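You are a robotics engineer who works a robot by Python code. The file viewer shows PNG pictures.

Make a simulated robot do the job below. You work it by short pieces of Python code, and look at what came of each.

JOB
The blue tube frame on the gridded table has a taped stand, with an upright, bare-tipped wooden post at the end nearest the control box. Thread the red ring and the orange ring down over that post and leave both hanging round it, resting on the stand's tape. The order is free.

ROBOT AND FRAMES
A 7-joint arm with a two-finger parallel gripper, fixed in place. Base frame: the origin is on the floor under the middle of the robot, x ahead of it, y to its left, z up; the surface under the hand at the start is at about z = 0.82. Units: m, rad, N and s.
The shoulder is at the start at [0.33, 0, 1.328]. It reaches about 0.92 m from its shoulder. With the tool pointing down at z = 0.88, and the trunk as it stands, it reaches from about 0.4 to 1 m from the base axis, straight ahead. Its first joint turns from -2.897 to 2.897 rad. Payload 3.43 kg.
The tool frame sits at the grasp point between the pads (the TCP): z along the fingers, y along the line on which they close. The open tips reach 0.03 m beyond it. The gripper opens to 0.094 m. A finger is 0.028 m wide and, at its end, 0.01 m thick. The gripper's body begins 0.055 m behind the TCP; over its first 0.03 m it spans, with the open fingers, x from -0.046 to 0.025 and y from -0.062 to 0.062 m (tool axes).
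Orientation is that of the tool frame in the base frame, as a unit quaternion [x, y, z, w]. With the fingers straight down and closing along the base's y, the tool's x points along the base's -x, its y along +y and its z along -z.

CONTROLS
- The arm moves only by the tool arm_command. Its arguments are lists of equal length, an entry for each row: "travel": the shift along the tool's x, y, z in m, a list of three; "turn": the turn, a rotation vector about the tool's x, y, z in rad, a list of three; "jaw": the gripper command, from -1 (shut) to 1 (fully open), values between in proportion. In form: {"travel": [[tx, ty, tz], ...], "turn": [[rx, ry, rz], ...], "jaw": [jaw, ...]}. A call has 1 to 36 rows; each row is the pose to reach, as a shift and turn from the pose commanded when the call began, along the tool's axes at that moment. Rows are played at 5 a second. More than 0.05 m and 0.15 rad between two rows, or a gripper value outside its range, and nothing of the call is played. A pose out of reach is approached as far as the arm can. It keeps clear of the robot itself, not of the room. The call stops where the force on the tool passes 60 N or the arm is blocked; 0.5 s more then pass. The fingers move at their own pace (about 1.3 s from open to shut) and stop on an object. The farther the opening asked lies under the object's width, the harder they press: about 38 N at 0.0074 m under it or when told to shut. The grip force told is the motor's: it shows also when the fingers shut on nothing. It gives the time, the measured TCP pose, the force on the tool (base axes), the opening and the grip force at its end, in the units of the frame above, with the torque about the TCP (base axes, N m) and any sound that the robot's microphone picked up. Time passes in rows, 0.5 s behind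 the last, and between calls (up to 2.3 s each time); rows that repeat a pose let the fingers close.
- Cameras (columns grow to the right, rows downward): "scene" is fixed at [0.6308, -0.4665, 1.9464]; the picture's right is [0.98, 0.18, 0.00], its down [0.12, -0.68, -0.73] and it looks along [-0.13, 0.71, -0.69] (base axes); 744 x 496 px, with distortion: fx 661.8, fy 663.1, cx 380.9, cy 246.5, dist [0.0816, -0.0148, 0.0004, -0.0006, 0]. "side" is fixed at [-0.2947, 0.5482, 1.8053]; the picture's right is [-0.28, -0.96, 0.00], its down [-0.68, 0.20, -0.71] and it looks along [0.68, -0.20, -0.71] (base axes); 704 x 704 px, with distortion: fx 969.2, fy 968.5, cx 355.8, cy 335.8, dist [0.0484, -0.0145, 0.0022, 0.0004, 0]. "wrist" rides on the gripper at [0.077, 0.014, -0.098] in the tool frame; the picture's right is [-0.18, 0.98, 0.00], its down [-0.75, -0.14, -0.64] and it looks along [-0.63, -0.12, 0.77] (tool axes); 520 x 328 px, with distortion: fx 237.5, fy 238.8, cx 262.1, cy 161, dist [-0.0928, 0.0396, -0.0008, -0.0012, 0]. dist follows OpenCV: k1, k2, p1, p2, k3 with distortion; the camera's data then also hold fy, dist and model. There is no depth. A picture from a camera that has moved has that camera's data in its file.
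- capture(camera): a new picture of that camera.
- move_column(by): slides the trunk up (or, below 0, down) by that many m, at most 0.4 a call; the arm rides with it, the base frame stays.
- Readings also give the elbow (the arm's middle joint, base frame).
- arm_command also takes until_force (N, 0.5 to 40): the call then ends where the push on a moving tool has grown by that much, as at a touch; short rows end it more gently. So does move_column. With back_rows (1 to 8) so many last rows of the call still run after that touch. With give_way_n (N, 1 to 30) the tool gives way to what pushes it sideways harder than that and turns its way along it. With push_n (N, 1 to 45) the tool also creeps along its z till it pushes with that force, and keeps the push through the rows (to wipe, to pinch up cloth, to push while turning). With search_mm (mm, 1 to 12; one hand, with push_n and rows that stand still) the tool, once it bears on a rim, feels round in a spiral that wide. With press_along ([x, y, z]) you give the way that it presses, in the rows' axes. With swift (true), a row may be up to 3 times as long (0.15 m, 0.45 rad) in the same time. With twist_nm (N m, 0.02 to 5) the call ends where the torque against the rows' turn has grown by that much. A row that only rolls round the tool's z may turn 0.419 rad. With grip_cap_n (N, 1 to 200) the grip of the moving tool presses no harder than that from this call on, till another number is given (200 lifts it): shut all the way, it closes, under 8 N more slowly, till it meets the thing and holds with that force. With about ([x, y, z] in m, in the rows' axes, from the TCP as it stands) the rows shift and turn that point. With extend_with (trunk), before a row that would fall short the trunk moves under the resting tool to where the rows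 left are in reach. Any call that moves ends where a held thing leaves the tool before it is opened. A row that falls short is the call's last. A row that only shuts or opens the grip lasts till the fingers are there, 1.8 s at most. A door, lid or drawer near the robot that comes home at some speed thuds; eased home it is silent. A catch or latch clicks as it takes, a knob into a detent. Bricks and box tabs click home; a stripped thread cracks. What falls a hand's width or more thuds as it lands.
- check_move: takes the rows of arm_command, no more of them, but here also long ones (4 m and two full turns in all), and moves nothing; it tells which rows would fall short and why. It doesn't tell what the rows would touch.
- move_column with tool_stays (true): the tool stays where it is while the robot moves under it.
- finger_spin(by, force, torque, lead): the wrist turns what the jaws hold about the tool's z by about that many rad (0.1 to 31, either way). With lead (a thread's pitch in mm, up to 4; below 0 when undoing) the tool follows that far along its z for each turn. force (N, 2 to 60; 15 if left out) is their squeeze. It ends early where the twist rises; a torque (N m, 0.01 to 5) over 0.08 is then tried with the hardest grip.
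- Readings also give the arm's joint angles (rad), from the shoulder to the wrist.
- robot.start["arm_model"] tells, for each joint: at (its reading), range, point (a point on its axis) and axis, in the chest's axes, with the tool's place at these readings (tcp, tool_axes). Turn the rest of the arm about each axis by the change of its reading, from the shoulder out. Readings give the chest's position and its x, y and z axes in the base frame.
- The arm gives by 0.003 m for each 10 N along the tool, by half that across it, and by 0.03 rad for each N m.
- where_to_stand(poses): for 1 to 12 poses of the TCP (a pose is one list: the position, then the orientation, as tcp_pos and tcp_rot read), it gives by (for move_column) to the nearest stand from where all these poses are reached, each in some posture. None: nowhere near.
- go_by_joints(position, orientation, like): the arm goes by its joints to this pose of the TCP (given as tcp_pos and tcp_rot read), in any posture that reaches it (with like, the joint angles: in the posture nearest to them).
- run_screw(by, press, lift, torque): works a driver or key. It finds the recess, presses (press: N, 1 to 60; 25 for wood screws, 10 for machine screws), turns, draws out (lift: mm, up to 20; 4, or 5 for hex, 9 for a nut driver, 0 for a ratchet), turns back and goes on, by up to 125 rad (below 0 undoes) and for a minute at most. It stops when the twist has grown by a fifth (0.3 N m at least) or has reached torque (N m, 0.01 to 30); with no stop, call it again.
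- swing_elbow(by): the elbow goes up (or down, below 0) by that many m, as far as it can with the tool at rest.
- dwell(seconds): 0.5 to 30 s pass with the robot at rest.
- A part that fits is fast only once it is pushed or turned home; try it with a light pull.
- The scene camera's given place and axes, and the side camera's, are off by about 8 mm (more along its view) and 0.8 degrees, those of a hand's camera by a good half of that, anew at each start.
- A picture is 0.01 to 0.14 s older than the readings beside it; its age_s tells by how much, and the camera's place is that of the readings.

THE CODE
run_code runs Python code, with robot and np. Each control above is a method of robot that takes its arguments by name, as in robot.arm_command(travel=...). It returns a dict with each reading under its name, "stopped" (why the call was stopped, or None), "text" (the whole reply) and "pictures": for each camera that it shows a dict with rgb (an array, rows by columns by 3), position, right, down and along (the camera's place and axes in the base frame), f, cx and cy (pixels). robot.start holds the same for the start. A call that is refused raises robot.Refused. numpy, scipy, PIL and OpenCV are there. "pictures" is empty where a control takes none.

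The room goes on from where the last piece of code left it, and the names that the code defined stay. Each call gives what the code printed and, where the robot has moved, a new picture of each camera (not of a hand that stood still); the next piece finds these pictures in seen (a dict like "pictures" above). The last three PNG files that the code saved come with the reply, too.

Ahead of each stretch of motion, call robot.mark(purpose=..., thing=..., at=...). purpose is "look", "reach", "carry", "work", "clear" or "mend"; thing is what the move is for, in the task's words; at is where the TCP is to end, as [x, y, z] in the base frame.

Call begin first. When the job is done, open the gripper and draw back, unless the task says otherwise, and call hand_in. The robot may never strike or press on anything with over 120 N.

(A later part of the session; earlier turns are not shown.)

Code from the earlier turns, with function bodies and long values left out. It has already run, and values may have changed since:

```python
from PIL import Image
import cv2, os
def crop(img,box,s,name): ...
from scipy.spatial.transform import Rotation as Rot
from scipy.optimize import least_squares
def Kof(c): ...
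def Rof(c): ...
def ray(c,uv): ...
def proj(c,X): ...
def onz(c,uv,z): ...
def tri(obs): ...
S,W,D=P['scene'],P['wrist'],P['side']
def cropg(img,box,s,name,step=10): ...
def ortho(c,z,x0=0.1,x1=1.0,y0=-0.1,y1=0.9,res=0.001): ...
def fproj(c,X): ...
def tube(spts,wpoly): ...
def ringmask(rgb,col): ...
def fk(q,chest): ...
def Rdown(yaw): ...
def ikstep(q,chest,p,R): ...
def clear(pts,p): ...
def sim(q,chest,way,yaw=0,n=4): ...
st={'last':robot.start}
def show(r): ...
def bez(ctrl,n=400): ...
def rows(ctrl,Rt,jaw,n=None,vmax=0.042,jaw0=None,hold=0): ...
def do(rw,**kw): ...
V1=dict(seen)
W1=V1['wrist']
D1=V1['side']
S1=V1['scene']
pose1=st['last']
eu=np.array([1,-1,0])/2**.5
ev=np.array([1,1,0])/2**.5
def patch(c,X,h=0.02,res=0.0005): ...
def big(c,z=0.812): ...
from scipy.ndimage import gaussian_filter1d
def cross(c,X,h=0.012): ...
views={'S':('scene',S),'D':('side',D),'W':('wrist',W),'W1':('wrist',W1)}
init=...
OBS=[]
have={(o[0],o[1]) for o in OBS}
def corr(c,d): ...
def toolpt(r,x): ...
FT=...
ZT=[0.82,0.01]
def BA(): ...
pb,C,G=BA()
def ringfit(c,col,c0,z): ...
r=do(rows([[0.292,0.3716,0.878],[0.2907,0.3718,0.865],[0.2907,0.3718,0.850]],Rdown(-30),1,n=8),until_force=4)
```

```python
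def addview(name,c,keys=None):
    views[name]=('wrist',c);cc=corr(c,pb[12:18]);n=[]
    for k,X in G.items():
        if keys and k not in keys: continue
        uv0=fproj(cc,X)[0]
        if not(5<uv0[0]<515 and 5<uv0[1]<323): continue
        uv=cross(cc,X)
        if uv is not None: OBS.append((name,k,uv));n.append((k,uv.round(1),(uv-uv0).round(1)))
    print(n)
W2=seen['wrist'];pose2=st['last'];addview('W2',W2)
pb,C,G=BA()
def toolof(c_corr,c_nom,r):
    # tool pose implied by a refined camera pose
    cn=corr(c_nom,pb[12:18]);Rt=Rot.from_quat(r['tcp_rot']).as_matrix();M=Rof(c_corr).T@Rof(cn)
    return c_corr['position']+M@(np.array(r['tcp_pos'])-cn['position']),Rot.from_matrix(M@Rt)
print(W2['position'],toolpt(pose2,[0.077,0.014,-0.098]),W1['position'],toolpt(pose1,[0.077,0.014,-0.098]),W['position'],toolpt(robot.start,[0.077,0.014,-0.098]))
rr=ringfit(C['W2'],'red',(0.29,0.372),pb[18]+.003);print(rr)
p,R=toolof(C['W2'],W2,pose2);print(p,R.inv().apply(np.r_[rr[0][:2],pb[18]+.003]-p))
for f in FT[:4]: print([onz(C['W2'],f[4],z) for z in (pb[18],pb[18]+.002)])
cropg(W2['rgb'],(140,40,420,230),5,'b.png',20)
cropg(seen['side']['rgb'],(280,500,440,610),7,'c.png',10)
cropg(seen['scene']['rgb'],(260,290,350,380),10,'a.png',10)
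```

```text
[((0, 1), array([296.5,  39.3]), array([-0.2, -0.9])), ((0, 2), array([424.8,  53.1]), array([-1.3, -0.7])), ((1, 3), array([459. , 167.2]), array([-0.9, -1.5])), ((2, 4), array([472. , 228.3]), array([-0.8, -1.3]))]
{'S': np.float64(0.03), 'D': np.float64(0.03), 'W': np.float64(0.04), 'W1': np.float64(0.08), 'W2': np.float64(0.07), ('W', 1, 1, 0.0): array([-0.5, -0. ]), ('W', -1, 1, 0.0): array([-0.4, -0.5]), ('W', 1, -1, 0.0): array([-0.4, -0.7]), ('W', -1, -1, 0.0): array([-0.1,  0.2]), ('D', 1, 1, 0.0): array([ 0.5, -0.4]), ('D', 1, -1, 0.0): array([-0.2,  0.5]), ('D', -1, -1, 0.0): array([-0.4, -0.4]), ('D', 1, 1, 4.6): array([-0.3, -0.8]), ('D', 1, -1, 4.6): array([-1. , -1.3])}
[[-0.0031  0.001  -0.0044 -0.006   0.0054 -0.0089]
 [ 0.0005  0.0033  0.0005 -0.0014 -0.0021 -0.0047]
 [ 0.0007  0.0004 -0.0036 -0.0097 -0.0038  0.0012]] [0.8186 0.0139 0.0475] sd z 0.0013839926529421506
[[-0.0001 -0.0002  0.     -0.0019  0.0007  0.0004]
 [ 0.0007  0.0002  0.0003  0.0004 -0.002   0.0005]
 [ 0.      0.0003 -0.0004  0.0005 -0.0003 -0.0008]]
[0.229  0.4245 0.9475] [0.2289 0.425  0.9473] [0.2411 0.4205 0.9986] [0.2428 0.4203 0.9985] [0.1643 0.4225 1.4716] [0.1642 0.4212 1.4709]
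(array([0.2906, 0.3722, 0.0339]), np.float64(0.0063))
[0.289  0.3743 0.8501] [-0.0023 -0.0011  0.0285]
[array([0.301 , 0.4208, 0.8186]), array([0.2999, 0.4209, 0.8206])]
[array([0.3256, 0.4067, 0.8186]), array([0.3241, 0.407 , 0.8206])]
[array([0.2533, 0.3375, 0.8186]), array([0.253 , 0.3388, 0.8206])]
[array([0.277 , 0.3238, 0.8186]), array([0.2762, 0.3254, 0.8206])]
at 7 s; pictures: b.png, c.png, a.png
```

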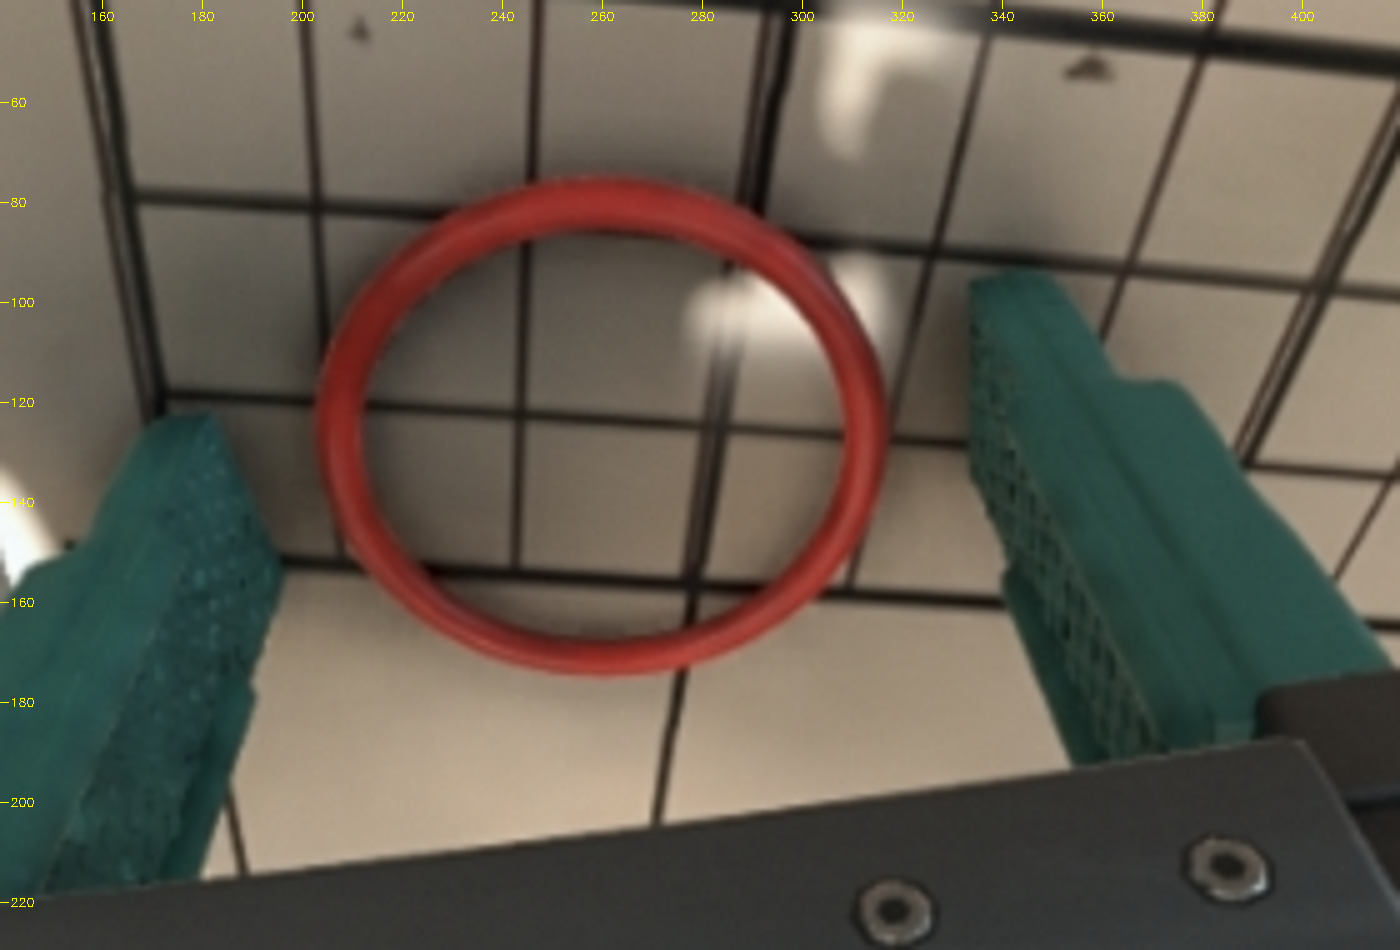

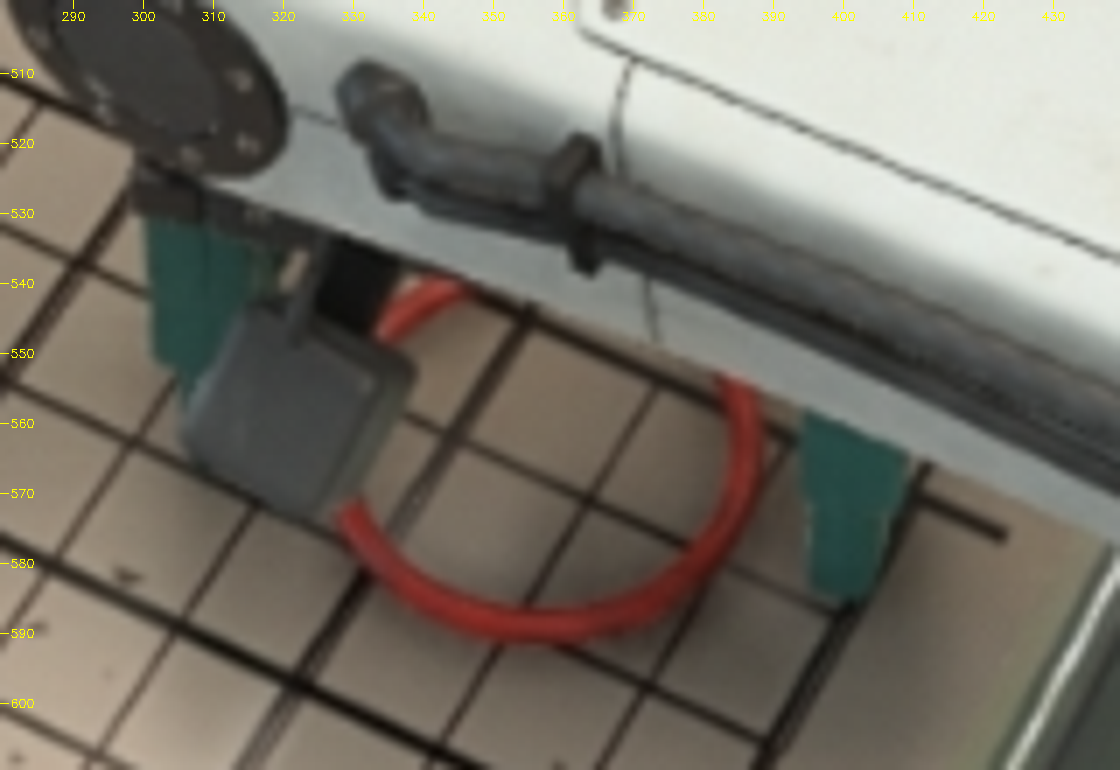

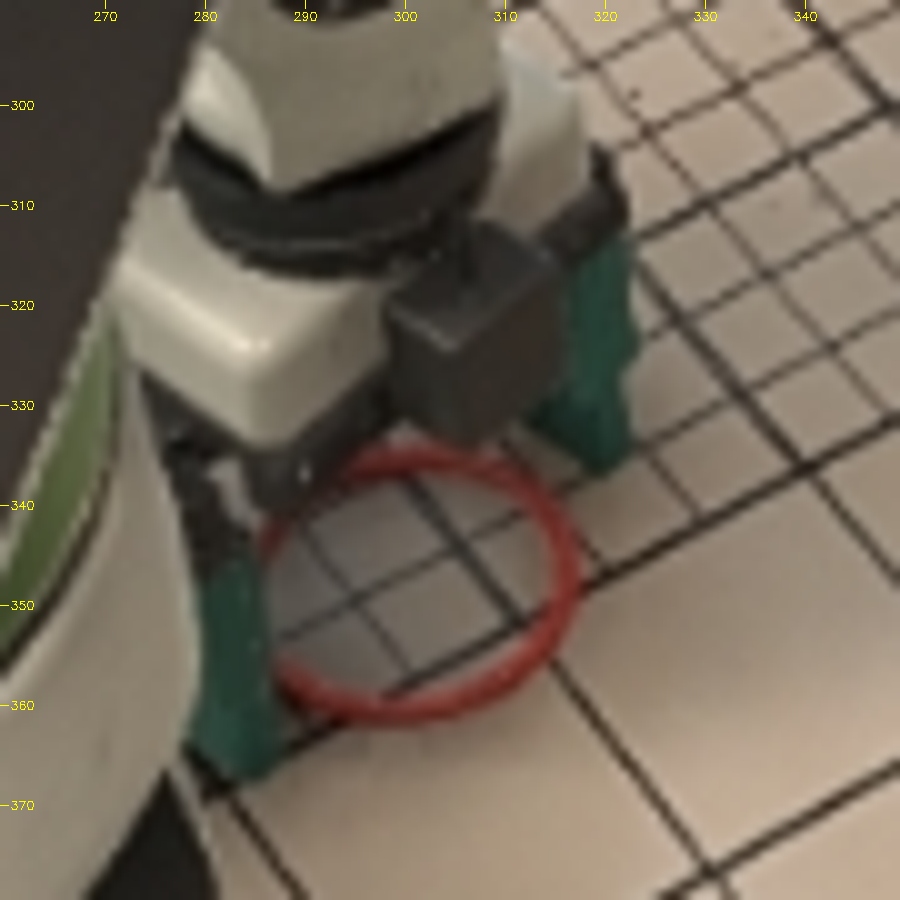

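```python
n=6
tr=[[-0.002*min(1,(i+1)/2),-0.001*min(1,(i+1)/2),0.0007*(i+1)] for i in range(n)]
r=do(dict(travel=tr,turn=[[0,0,0]]*n,jaw=[1]*n),until_force=2.0)
print(r['text'])
```

```text
{'stopped': "stopped in row 2: the force on the tool changed by as much as was asked; the commanded pose now lies on the row's line, as far along as the tool got", 'clock': 8.3, 'tcp_pos': [0.2891, 0.3742, 0.8501], 'tcp_rot': [0.259, 0.966, 0.0, 0.001], 'force': [-0.5, -0.2, 1.2], 'gripper_width': 0.0941, 'grip_force': 0.0, 'joint angles': [-2.702, 1.297, 1.841, 1.923, -1.218, -1.421, 1.236], 'elbow': [0.0247, 0.1857, 1.1185], 'chest position': [0.3306, 0.0005, 1.2275]}
clock: 8.3
tcp_pos: [0.2891, 0.3742, 0.8501]
tcp_rot: [0.259, 0.966, 0.0, 0.001]
force: [-0.5, -0.2, 1.2]
moment: [0.01, 0.04, 0.01]
gripper_width: 0.0941
grip_force: 0.0
joint angles: [-2.702, 1.297, 1.841, 1.923, -1.218, -1.421, 1.236]
elbow: [0.0247, 0.1857, 1.1185]
joints allow a turn about the tool's z of: [1.745, -4.538]
trunk travel left (down, up): [-0.422, 0.188]
chest position: [0.3306, 0.0005, 1.2275]
chest axes: [[1.0, 0.0, 0.0], [0.0, 1.0, -0.0001], [0.0, 0.0001, 1.0]]
stopped in row 2: the force on the tool changed by as much as was asked; the commanded pose now lies on the row's line, as far along as the tool got
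at 8 s; pictures: scene, wrist, side
```

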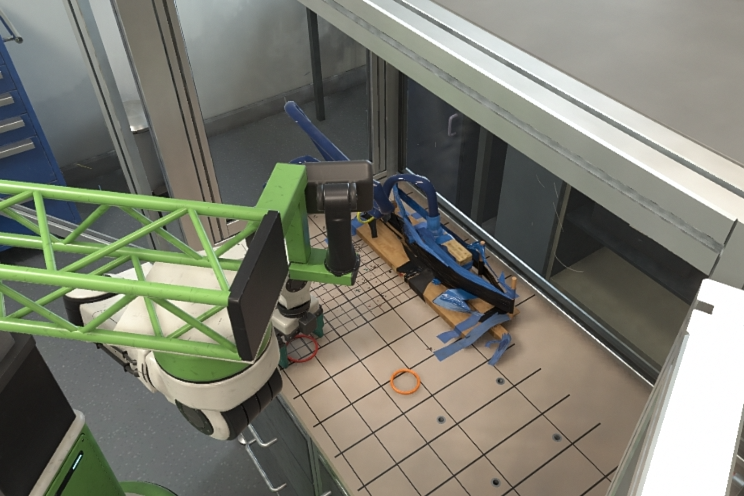

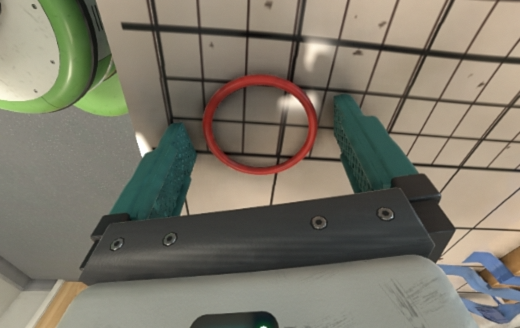

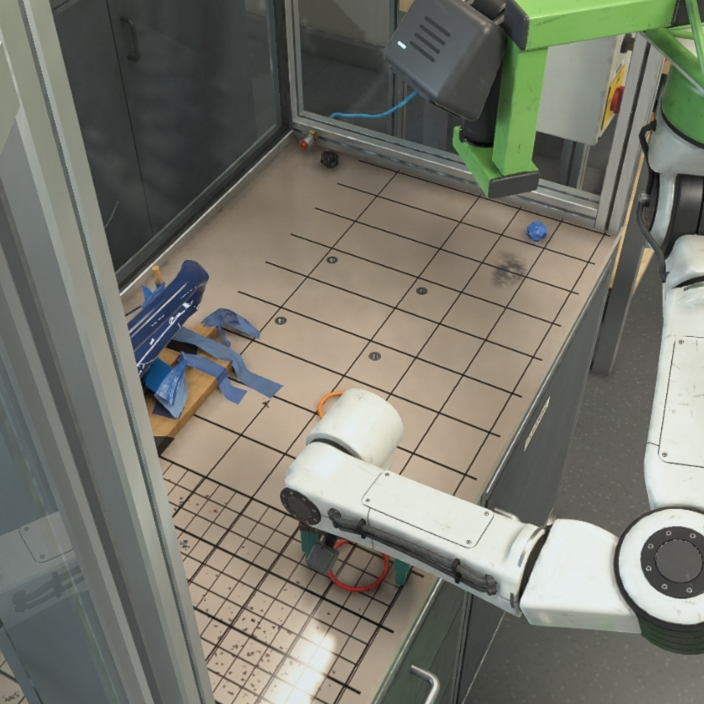

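```python
r=do(dict(travel=[[0,0,0]],turn=[[0,0,0]],jaw=[-1]),grip_cap_n=15)
print(r['text'])
```

```text
{'stopped': None, 'clock': 10.1, 'tcp_pos': [0.2892, 0.3738, 0.8501], 'tcp_rot': [0.259, 0.966, 0.0, 0.001], 'force': [1.0, 0.8, 1.0], 'gripper_width': 0.0732, 'grip_force': 14.8, 'joint angles': [-2.7, 1.297, 1.841, 1.925, -1.218, -1.421, 1.234], 'elbow': [0.0247, 0.1857, 1.1185], 'chest position': [0.3306, 0.0005, 1.2275]}
clock: 10.1
tcp_pos: [0.2892, 0.3738, 0.8501]
tcp_rot: [0.259, 0.966, 0.0, 0.001]
force: [1.0, 0.8, 1.0]
mean force: [0.15, 0.15, 0.62]
moment: [0.05, -0.03, -0.02]
gripper_width: 0.0732
grip_force: 14.8
joint angles: [-2.7, 1.297, 1.841, 1.925, -1.218, -1.421, 1.234]
elbow: [0.0247, 0.1857, 1.1185]
joints allow a turn about the tool's z of: [1.745, -4.538]
trunk travel left (down, up): [-0.422, 0.188]
chest position: [0.3306, 0.0005, 1.2275]
chest axes: [[1.0, 0.0, 0.0], [0.0, 1.0, -0.0001], [0.0, 0.0001, 1.0]]
at 10 s; pictures: scene, wrist, side
```

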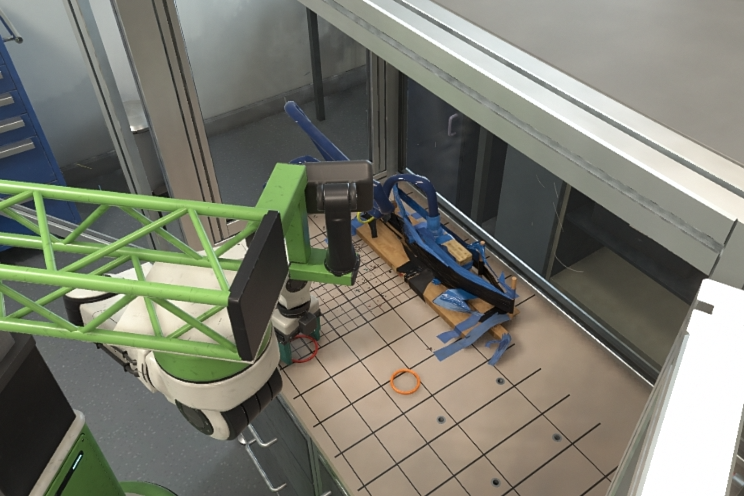

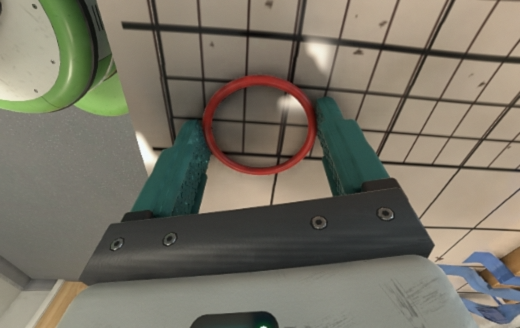

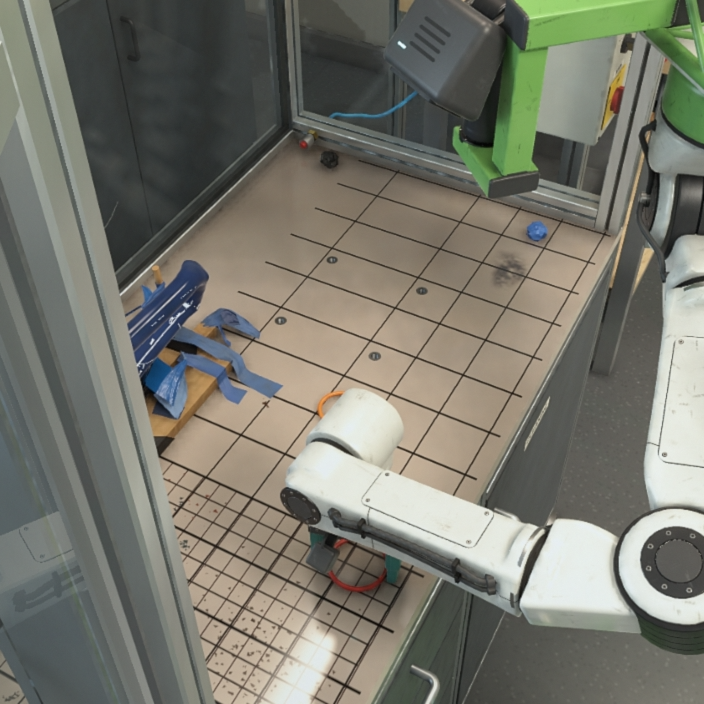

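```python
Wg=seen['wrist'];poseg=st['last']
ZT=[0.820,0.0004];pb,C,G=BA()
cS,cD,cW=C['S'],C['D'],C['W']
post=tri([(cS,(513.8,277.8)),(cD,(155,267))])[0];print('post',post,tri([(cS,(513.8,277.8)),(cD,(155,267)),(cW,(325,187))]))
for n_,a,b in [('flap',(502.3,271),(142,285)),('flap2',(519,296),(164.5,282)),('tapetop',(513,288.5),(159,284)),('flapbase',(498,279),(142,306)),('headtop',(379,183),(187,261)),('headlow',(393,208),(208,277)),('h3',(386,221),(199,307))]:
    X,e=tri([(cS,a),(cD,b)]);print(n_,X,X-post,round(e[0],4),fproj(cW,X))
def line3(c1,a,b,c2,p,q):
    o,d1=ray(c2,p);_,d2=ray(c2,q);nrm=np.cross(d1,d2);out=[]
    for uv in (a,b):
        o1,d=ray(c1,uv);out.append(o1+d*((o-o1)@nrm)/(d@nrm))
    return out
print('top tube',line3(cS,(292,108),(374,188),cW,(510,12),(385,118)))
print('wrist centre in side',fproj(cD,toolpt(pose1,[0,0,-0.205])))
p_,R_,pts_=fk(pose1['joint angles'],np.array(pose1['chest position']))
ax=np.cross(pts_[5]-pts_[3],[0,0,1.]);ax/=-np.linalg.norm(ax);print(ax,[fproj(cD,pts_[5]+ax*o) for o in (0.06,0.07,0.08,-0.06)],fproj(cD,pts_[3]))
cropg(S1['rgb'],(260,90,460,250),6,'a.png',10)
cropg(D1['rgb'],(110,240,230,380),8,'b.png',10)
```

```text
{'S': np.float64(0.03), 'D': np.float64(0.03), 'W': np.float64(0.04), 'W1': np.float64(0.08), 'W2': np.float64(0.08), ('W', 1, 1, 0.0): array([-0.7,  0. ]), ('W', -1, 1, 0.0): array([-0.6, -0.5]), ('W', 1, -1, 0.0): array([-0. , -0.7]), ('W', -1, -1, 0.0): array([0.3, 0.1]), ('D', 1, 1, 0.0): array([ 0.3, -0.2]), ('D', 1, -1, 0.0): array([-0. ,  0.5]), ('D', -1, -1, 0.0): array([-0.3, -0.4]), ('D', 1, 1, 4.6): array([-0.3, -0.7]), ('D', 1, -1, 4.6): array([-0.8, -1.1])}
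[[-0.0035 -0.0003 -0.0038 -0.0059  0.0055 -0.0089]
 [ 0.0008  0.0035  0.0003 -0.0017 -0.0019 -0.0048]
 [ 0.0006  0.0006 -0.0047 -0.0097 -0.0043  0.0011]] [0.8199 0.0139 0.0477] sd z 0.0003846522904922735
[[-0.0001 -0.0002  0.0001 -0.002   0.0007  0.0005]
 [ 0.0006  0.0003  0.0001  0.0005 -0.0019  0.0005]
 [-0.      0.0004 -0.0004  0.0006 -0.0004 -0.001 ]]
post [0.7194 0.5229 0.9575] (array([0.7194, 0.5232, 0.9571]), [np.float64(9.864878394803307e-05), np.float64(0.0005018942785543233), np.float64(0.0004908604353677507)])
flap [0.6955 0.5445 0.9517] [-0.024   0.0216 -0.0058] 0.0 [[331.4399 179.5588]]
flap2 [0.7357 0.5139 0.9146] [ 0.0163 -0.009  -0.0428] 0.0001 [[319.5905 181.7223]]
tapetop [0.7214 0.5223 0.9257] [ 0.002  -0.0006 -0.0317] 0.0003 [[322.7118 180.6476]]
flapbase [0.6896 0.5501 0.9207] [-0.0298  0.0272 -0.0368] 0.0 [[331.0431 171.1586]]
headtop [0.4423 0.4988 1.1879] [-0.2771 -0.0241  0.2305] 0.0 [[336.8577 173.4596]]
headlow [0.4698 0.4806 1.1425] [-0.2497 -0.0423  0.1851] 0.0034 [[321.0035 169.1204]]
h3 [0.4588 0.4909 1.1065] [-0.2606 -0.032   0.149 ] 0.0034 [[322.5812 152.0519]]
top tube [array([0.1754, 0.8262, 1.124 ]), array([0.4235, 0.5438, 1.1388])]
wrist centre in side [[355.1121 390.9847]]
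[-0.5316  0.847  -0.    ] [array([[311.8894, 427.3377]]), array([[304.5093, 433.6455]]), array([[297.0387, 440.0316]]), array([[394.0097, 357.2175]])] [[674.3815 566.8291]]
at 10 s; pictures: a.png, b.png
```

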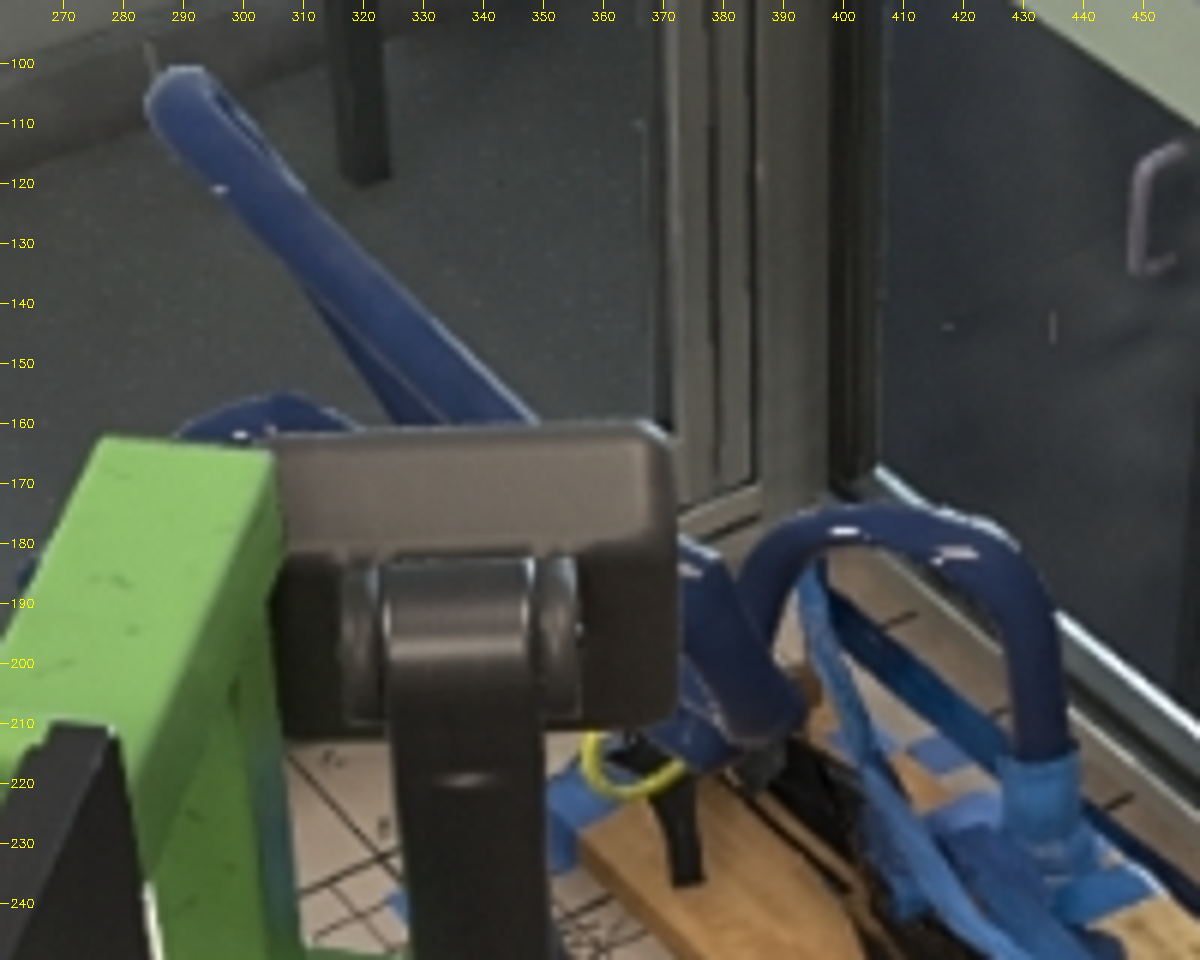

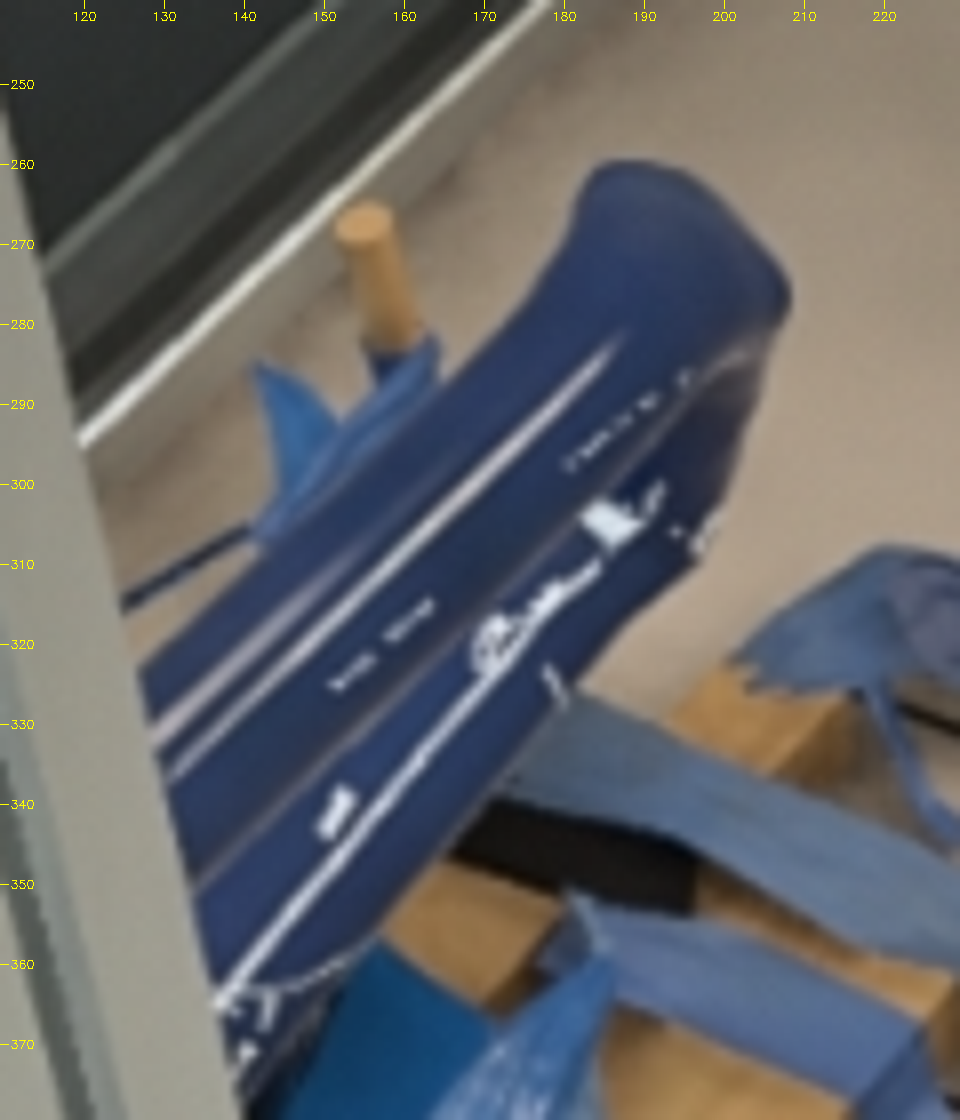

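```python
surf=np.vstack([np.linspace([0.44,0.488,1.19],[0.47,0.478,1.145],5),np.linspace([0.47,0.478,1.145],[0.455,0.485,1.10],5),np.linspace([0.44,0.488,1.19],[0.2,0.69,1.2],15),np.linspace([0.445,0.482,1.11],[0.22,0.62,1.10],15),np.linspace([0.46,0.68,1.06],[0.55,0.62,1.07],6)])
def clear2(pts,p):
    e,w=pts[3],pts[5];ax=np.cross([0,0,1.],w-e);ax/=np.linalg.norm(ax)
    cs=np.vstack([np.linspace(pts[1],e,12),np.linspace(e,w,15),np.linspace(e+.35*(w-e)+ax*.035,w+ax*.065,12),np.linspace(w,p,8)])
    rs=np.r_[[.075]*12,[.06]*15,[.04]*12,[.07]*8]
    return np.min(np.linalg.norm(cs[:,None]-surf[None],axis=-1)-rs[:,None])
def simrows(rw,pr=2):
    r=st['last'];q=np.array(r['joint angles']);ch=np.array(r['chest position']);p0=np.array(r['tcp_pos']);Rc=Rot.from_quat(r['tcp_rot']);m=9
    for i,(t,u) in enumerate(zip(rw['travel'],rw['turn'])):
        p=p0+Rc.apply(t);q=ikstep(q,ch,p,Rc*Rot.from_rotvec(u));pts=fk(q,ch)[2];c=clear2(pts,p);m=min(m,c)
        if pr and (i%pr==0 or i==len(rw['jaw'])-1): print(i,p.round(3),'elbow',pts[3].round(3),q.round(2),round(c,3))
    return m
rw=rows([[0.292,0.372,0.93],[0.42,0.29,0.99],[0.66,0.29,1.02],[0.715,0.44,1.02],[0.705,0.532,1.015]],None,-1)
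print(simrows(rw,1),robot.check_move(**rw)['text'])
```

```text
0 [0.289 0.374 0.851] elbow [0.025 0.184 1.118] [-2.7   1.3   1.84  1.92 -1.22 -1.42  1.24] 0.111
1 [0.29  0.373 0.859] elbow [0.024 0.185 1.122] [-2.7   1.31  1.83  1.93 -1.23 -1.43  1.23] 0.109
2 [0.293 0.372 0.876] elbow [0.023 0.187 1.13 ] [-2.7   1.33  1.8   1.96 -1.26 -1.45  1.21] 0.106
3 [0.302 0.366 0.902] elbow [0.023 0.193 1.142] [-2.68  1.36  1.76  2.01 -1.3  -1.49  1.17] 0.104
4 [0.323 0.354 0.929] elbow [0.028 0.205 1.153] [-2.65  1.38  1.71  2.08 -1.34 -1.54  1.08] 0.101
5 [0.352 0.339 0.951] elbow [0.042 0.226 1.159] [-2.58  1.4   1.67  2.14 -1.37 -1.58  0.96] 0.098
6 [0.386 0.325 0.966] elbow [0.064 0.253 1.163] [-2.49  1.4   1.63  2.18 -1.4  -1.62  0.83] 0.082
7 [0.422 0.312 0.978] elbow [0.094 0.281 1.165] [-2.37  1.4   1.6   2.2  -1.42 -1.64  0.7 ] 0.073
8 [0.46  0.303 0.988] elbow [0.13  0.309 1.167] [-2.25  1.41  1.57  2.19 -1.44 -1.66  0.59] 0.078
9 [0.499 0.298 0.996] elbow [0.172 0.333 1.17 ] [-2.12  1.41  1.54  2.15 -1.45 -1.68  0.5 ] 0.086
10 [0.538 0.297 1.003] elbow [0.214 0.35  1.174] [-2.    1.42  1.52  2.08 -1.46 -1.68  0.44] 0.083
11 [0.577 0.303 1.009] elbow [0.254 0.362 1.179] [-1.88  1.43  1.5   1.99 -1.47 -1.69  0.43] 0.075
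12 [0.615 0.316 1.013] elbow [0.29  0.368 1.184] [-1.78  1.44  1.49  1.87 -1.47 -1.68  0.45] 0.064
13 [0.648 0.338 1.016] elbow [0.32  0.371 1.189] [-1.7   1.46  1.48  1.73 -1.47 -1.68  0.51] 0.054
14 [0.673 0.369 1.018] elbow [0.344 0.371 1.194] [-1.63  1.47  1.47  1.57 -1.47 -1.67  0.6 ] 0.045
15 [0.691 0.404 1.019] elbow [0.364 0.371 1.198] [-1.58  1.48  1.46  1.41 -1.47 -1.66  0.71] 0.039
16 [0.702 0.443 1.018] elbow [0.381 0.369 1.202] [-1.54  1.49  1.46  1.24 -1.46 -1.65  0.83] 0.035
17 [0.707 0.479 1.017] elbow [0.396 0.367 1.206] [-1.49  1.5   1.46  1.07 -1.46 -1.63  0.95] 0.033
18 [0.707 0.506 1.016] elbow [0.409 0.364 1.208] [-1.46  1.51  1.46  0.94 -1.45 -1.62  1.05] 0.033
19 [0.706 0.524 1.015] elbow [0.418 0.363 1.21 ] [-1.44  1.51  1.46  0.85 -1.45 -1.62  1.12] 0.033
20 [0.705 0.531 1.015] elbow [0.422 0.362 1.21 ] [-1.42  1.51  1.45  0.81 -1.45 -1.61  1.15] 0.034
21 [0.705 0.532 1.015] elbow [0.422 0.361 1.21 ] [-1.42  1.51  1.45  0.8  -1.45 -1.61  1.15] 0.034
0.03258823542026006 every row is in reach
at 10 s; pictures: scene, wrist, side
```

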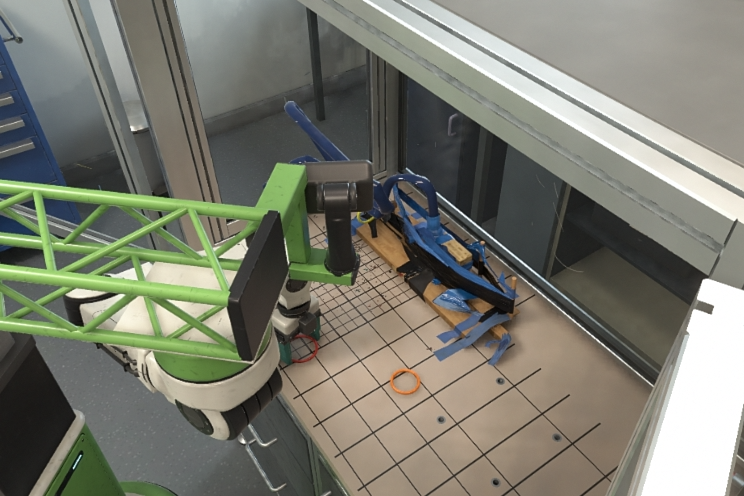

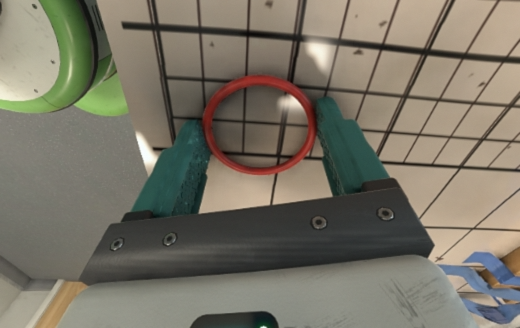

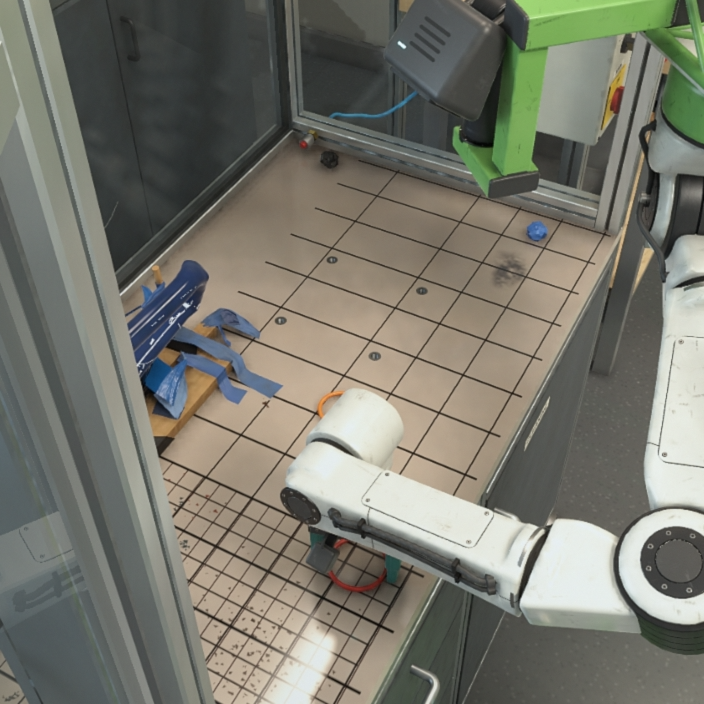

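```python
robot.mark(purpose='carry',thing='red ring',at=[0.705,0.532,0.955])
rw=rows([[0.292,0.372,0.93],[0.42,0.30,0.99],[0.66,0.30,1.025],[0.703,0.45,1.025]],Rdown(-30),-1)
print(simrows(rw,0));r=do(rw);print(r['text'])
print(clear2(fk(r['joint angles'],np.array(r['chest position']))[2],np.array(r['tcp_pos'])))
```

```text
0.03631977051199282
{'stopped': None, 'clock': 14.0, 'tcp_pos': [0.7013, 0.4509, 1.0266], 'tcp_rot': [0.258, 0.966, -0.001, 0.001], 'force': [0.5, 0.1, -0.1], 'gripper_width': 0.0732, 'grip_force': 14.9, 'joint angles': [-1.518, 1.436, 1.346, 1.204, -1.365, -1.73, 0.866], 'elbow': [0.3838, 0.368, 1.1847], 'chest position': [0.3308, 0.0006, 1.2274]}
clock: 14.0
tcp_pos: [0.7013, 0.4509, 1.0266]
tcp_rot: [0.258, 0.966, -0.001, 0.001]
force: [0.5, 0.1, -0.1]
moment: [0.0, 0.01, 0.02]
gripper_width: 0.0732
grip_force: 14.9
joint angles: [-1.518, 1.436, 1.346, 1.204, -1.365, -1.73, 0.866]
elbow: [0.3838, 0.368, 1.1847]
joints allow a turn about the tool's z of: [0.349, -3.84]
trunk travel left (down, up): [-0.422, 0.188]
chest position: [0.3308, 0.0006, 1.2274]
chest axes: [[1.0, 0.0, -0.0001], [0.0, 1.0, -0.0002], [0.0001, 0.0002, 1.0]]
0.03133852825481203
at 14 s; pictures: scene, wrist, side
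```

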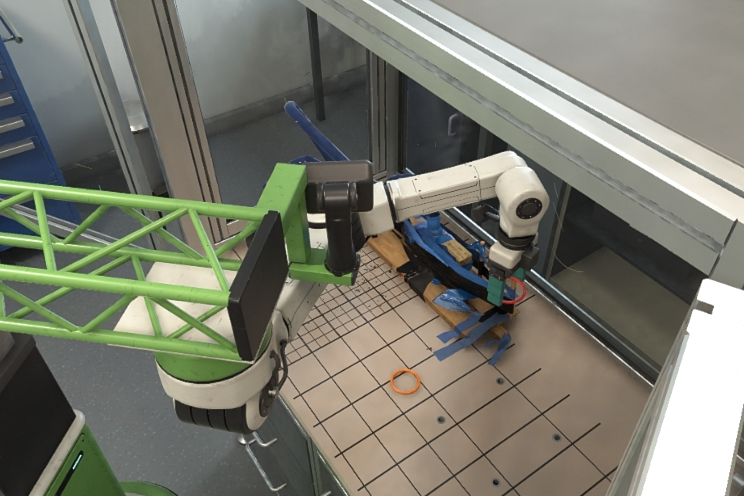

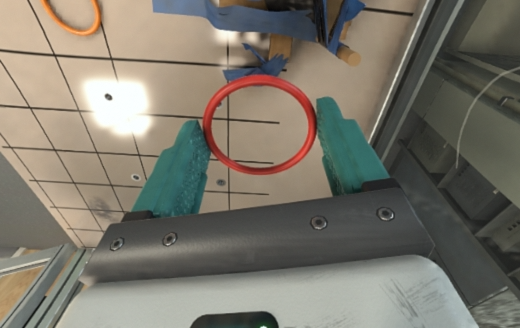

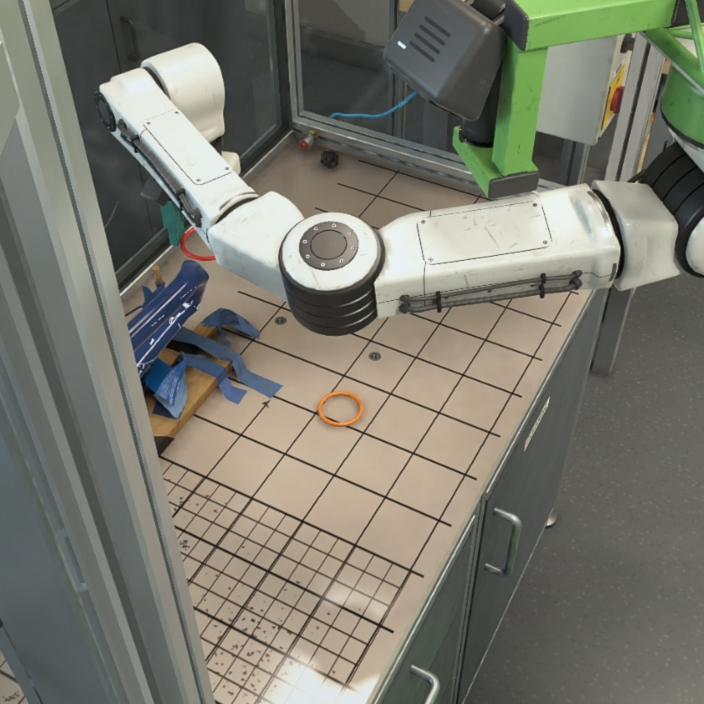

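```python
V3=dict(seen);W3=V3['wrist'];pose3=st['last'];addview('W3',W3);pb,C,G=BA();cS,cD,cW=C['S'],C['D'],C['W']
print('pred post',fproj(C['W3'],post))
cropg(W3['rgb'],(250,0,420,100),8,'a.png',10)
im=V3['side']['rgb'].copy();pts=fk(pose3['joint angles'],np.array(pose3['chest position']))[2]
e,w=pts[3],pts[5];a1=(w-e)/np.linalg.norm(w-e);a2=np.cross([0,0,1],a1);a2/=np.linalg.norm(a2);a3=np.cross(a1,a2)
for s_ in (0,0.11,0.33):
    for rad,col in ((0.05,(255,0,0)),(0.07,(0,160,0))):
        cir=np.array([e+a1*s_+rad*(np.cos(t)*a2+np.sin(t)*a3) for t in np.linspace(0,6.283,25)])
        for u in fproj(cD,cir): im[int(round(u[1])),int(round(u[0]))]=col
cropg(im,(70,30,400,360),3.6,'b.png',20)
cropg(V3['scene']['rgb'],(340,130,580,340),5,'c.png',20)
```

```text
[((4, 2), array([54.3, 54.9]), array([0.7, 1.7])), ((4, 3), array([111. ,  58.5]), array([0.4, 1.7])), ((5, 1), array([ 29.6, 107.4]), array([0.6, 1.3])), ((5, 2), array([ 78.5, 110.4]), array([0.3, 1.2])), ((5, 5), array([227.8, 119. ]), array([-0.1,  1.2])), ((6, 2), array([ 96.6, 152.2]), array([0.2, 1. ])), ((6, 3), array([138.6, 154.8]), array([0.1, 0.9])), ((7, 2), array([111. , 184.9]), array([0.1, 0.7])), ((7, 5), array([228.5, 192. ]), array([-0.2,  0.7]))]
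{'S': np.float64(0.03), 'D': np.float64(0.04), 'W': np.float64(0.04), 'W1': np.float64(0.08), 'W2': np.float64(0.08), 'W3': np.float64(0.04), ('W', 1, 1, 0.0): array([-0.8, -0.1]), ('W', -1, 1, 0.0): array([-0.6, -0.7]), ('W', 1, -1, 0.0): array([ 0. , -0.5]), ('W', -1, -1, 0.0): array([0.4, 0.2]), ('D', 1, 1, 0.0): array([ 0.4, -0. ]), ('D', 1, -1, 0.0): array([0. , 0.5]), ('D', -1, -1, 0.0): array([-0.3, -0.3]), ('D', 1, 1, 4.6): array([-0.4, -0.5]), ('D', 1, -1, 4.6): array([-0.8, -1.2])}
[[-0.0048 -0.0002 -0.005  -0.0057  0.0042 -0.011 ]
 [-0.0007  0.0037 -0.0001 -0.0021 -0.0036 -0.0067]
 [ 0.0008  0.0007 -0.0048 -0.0099 -0.0026 -0.0009]] [0.8198 0.0139 0.0477] sd z 0.00038138529404898675
[[-0.0001 -0.0001  0.0001 -0.0016  0.0006  0.0004]
 [ 0.0006  0.0004  0.0003  0.0008 -0.0017  0.0004]
 [-0.      0.0004 -0.0003  0.0007 -0.0002 -0.001 ]
 [-0.     -0.0002 -0.0003 -0.0009  0.0002 -0.0003]]
pred post [[354.3191  56.9552]]
at 14 s; pictures: a.png, b.png, c.png
```

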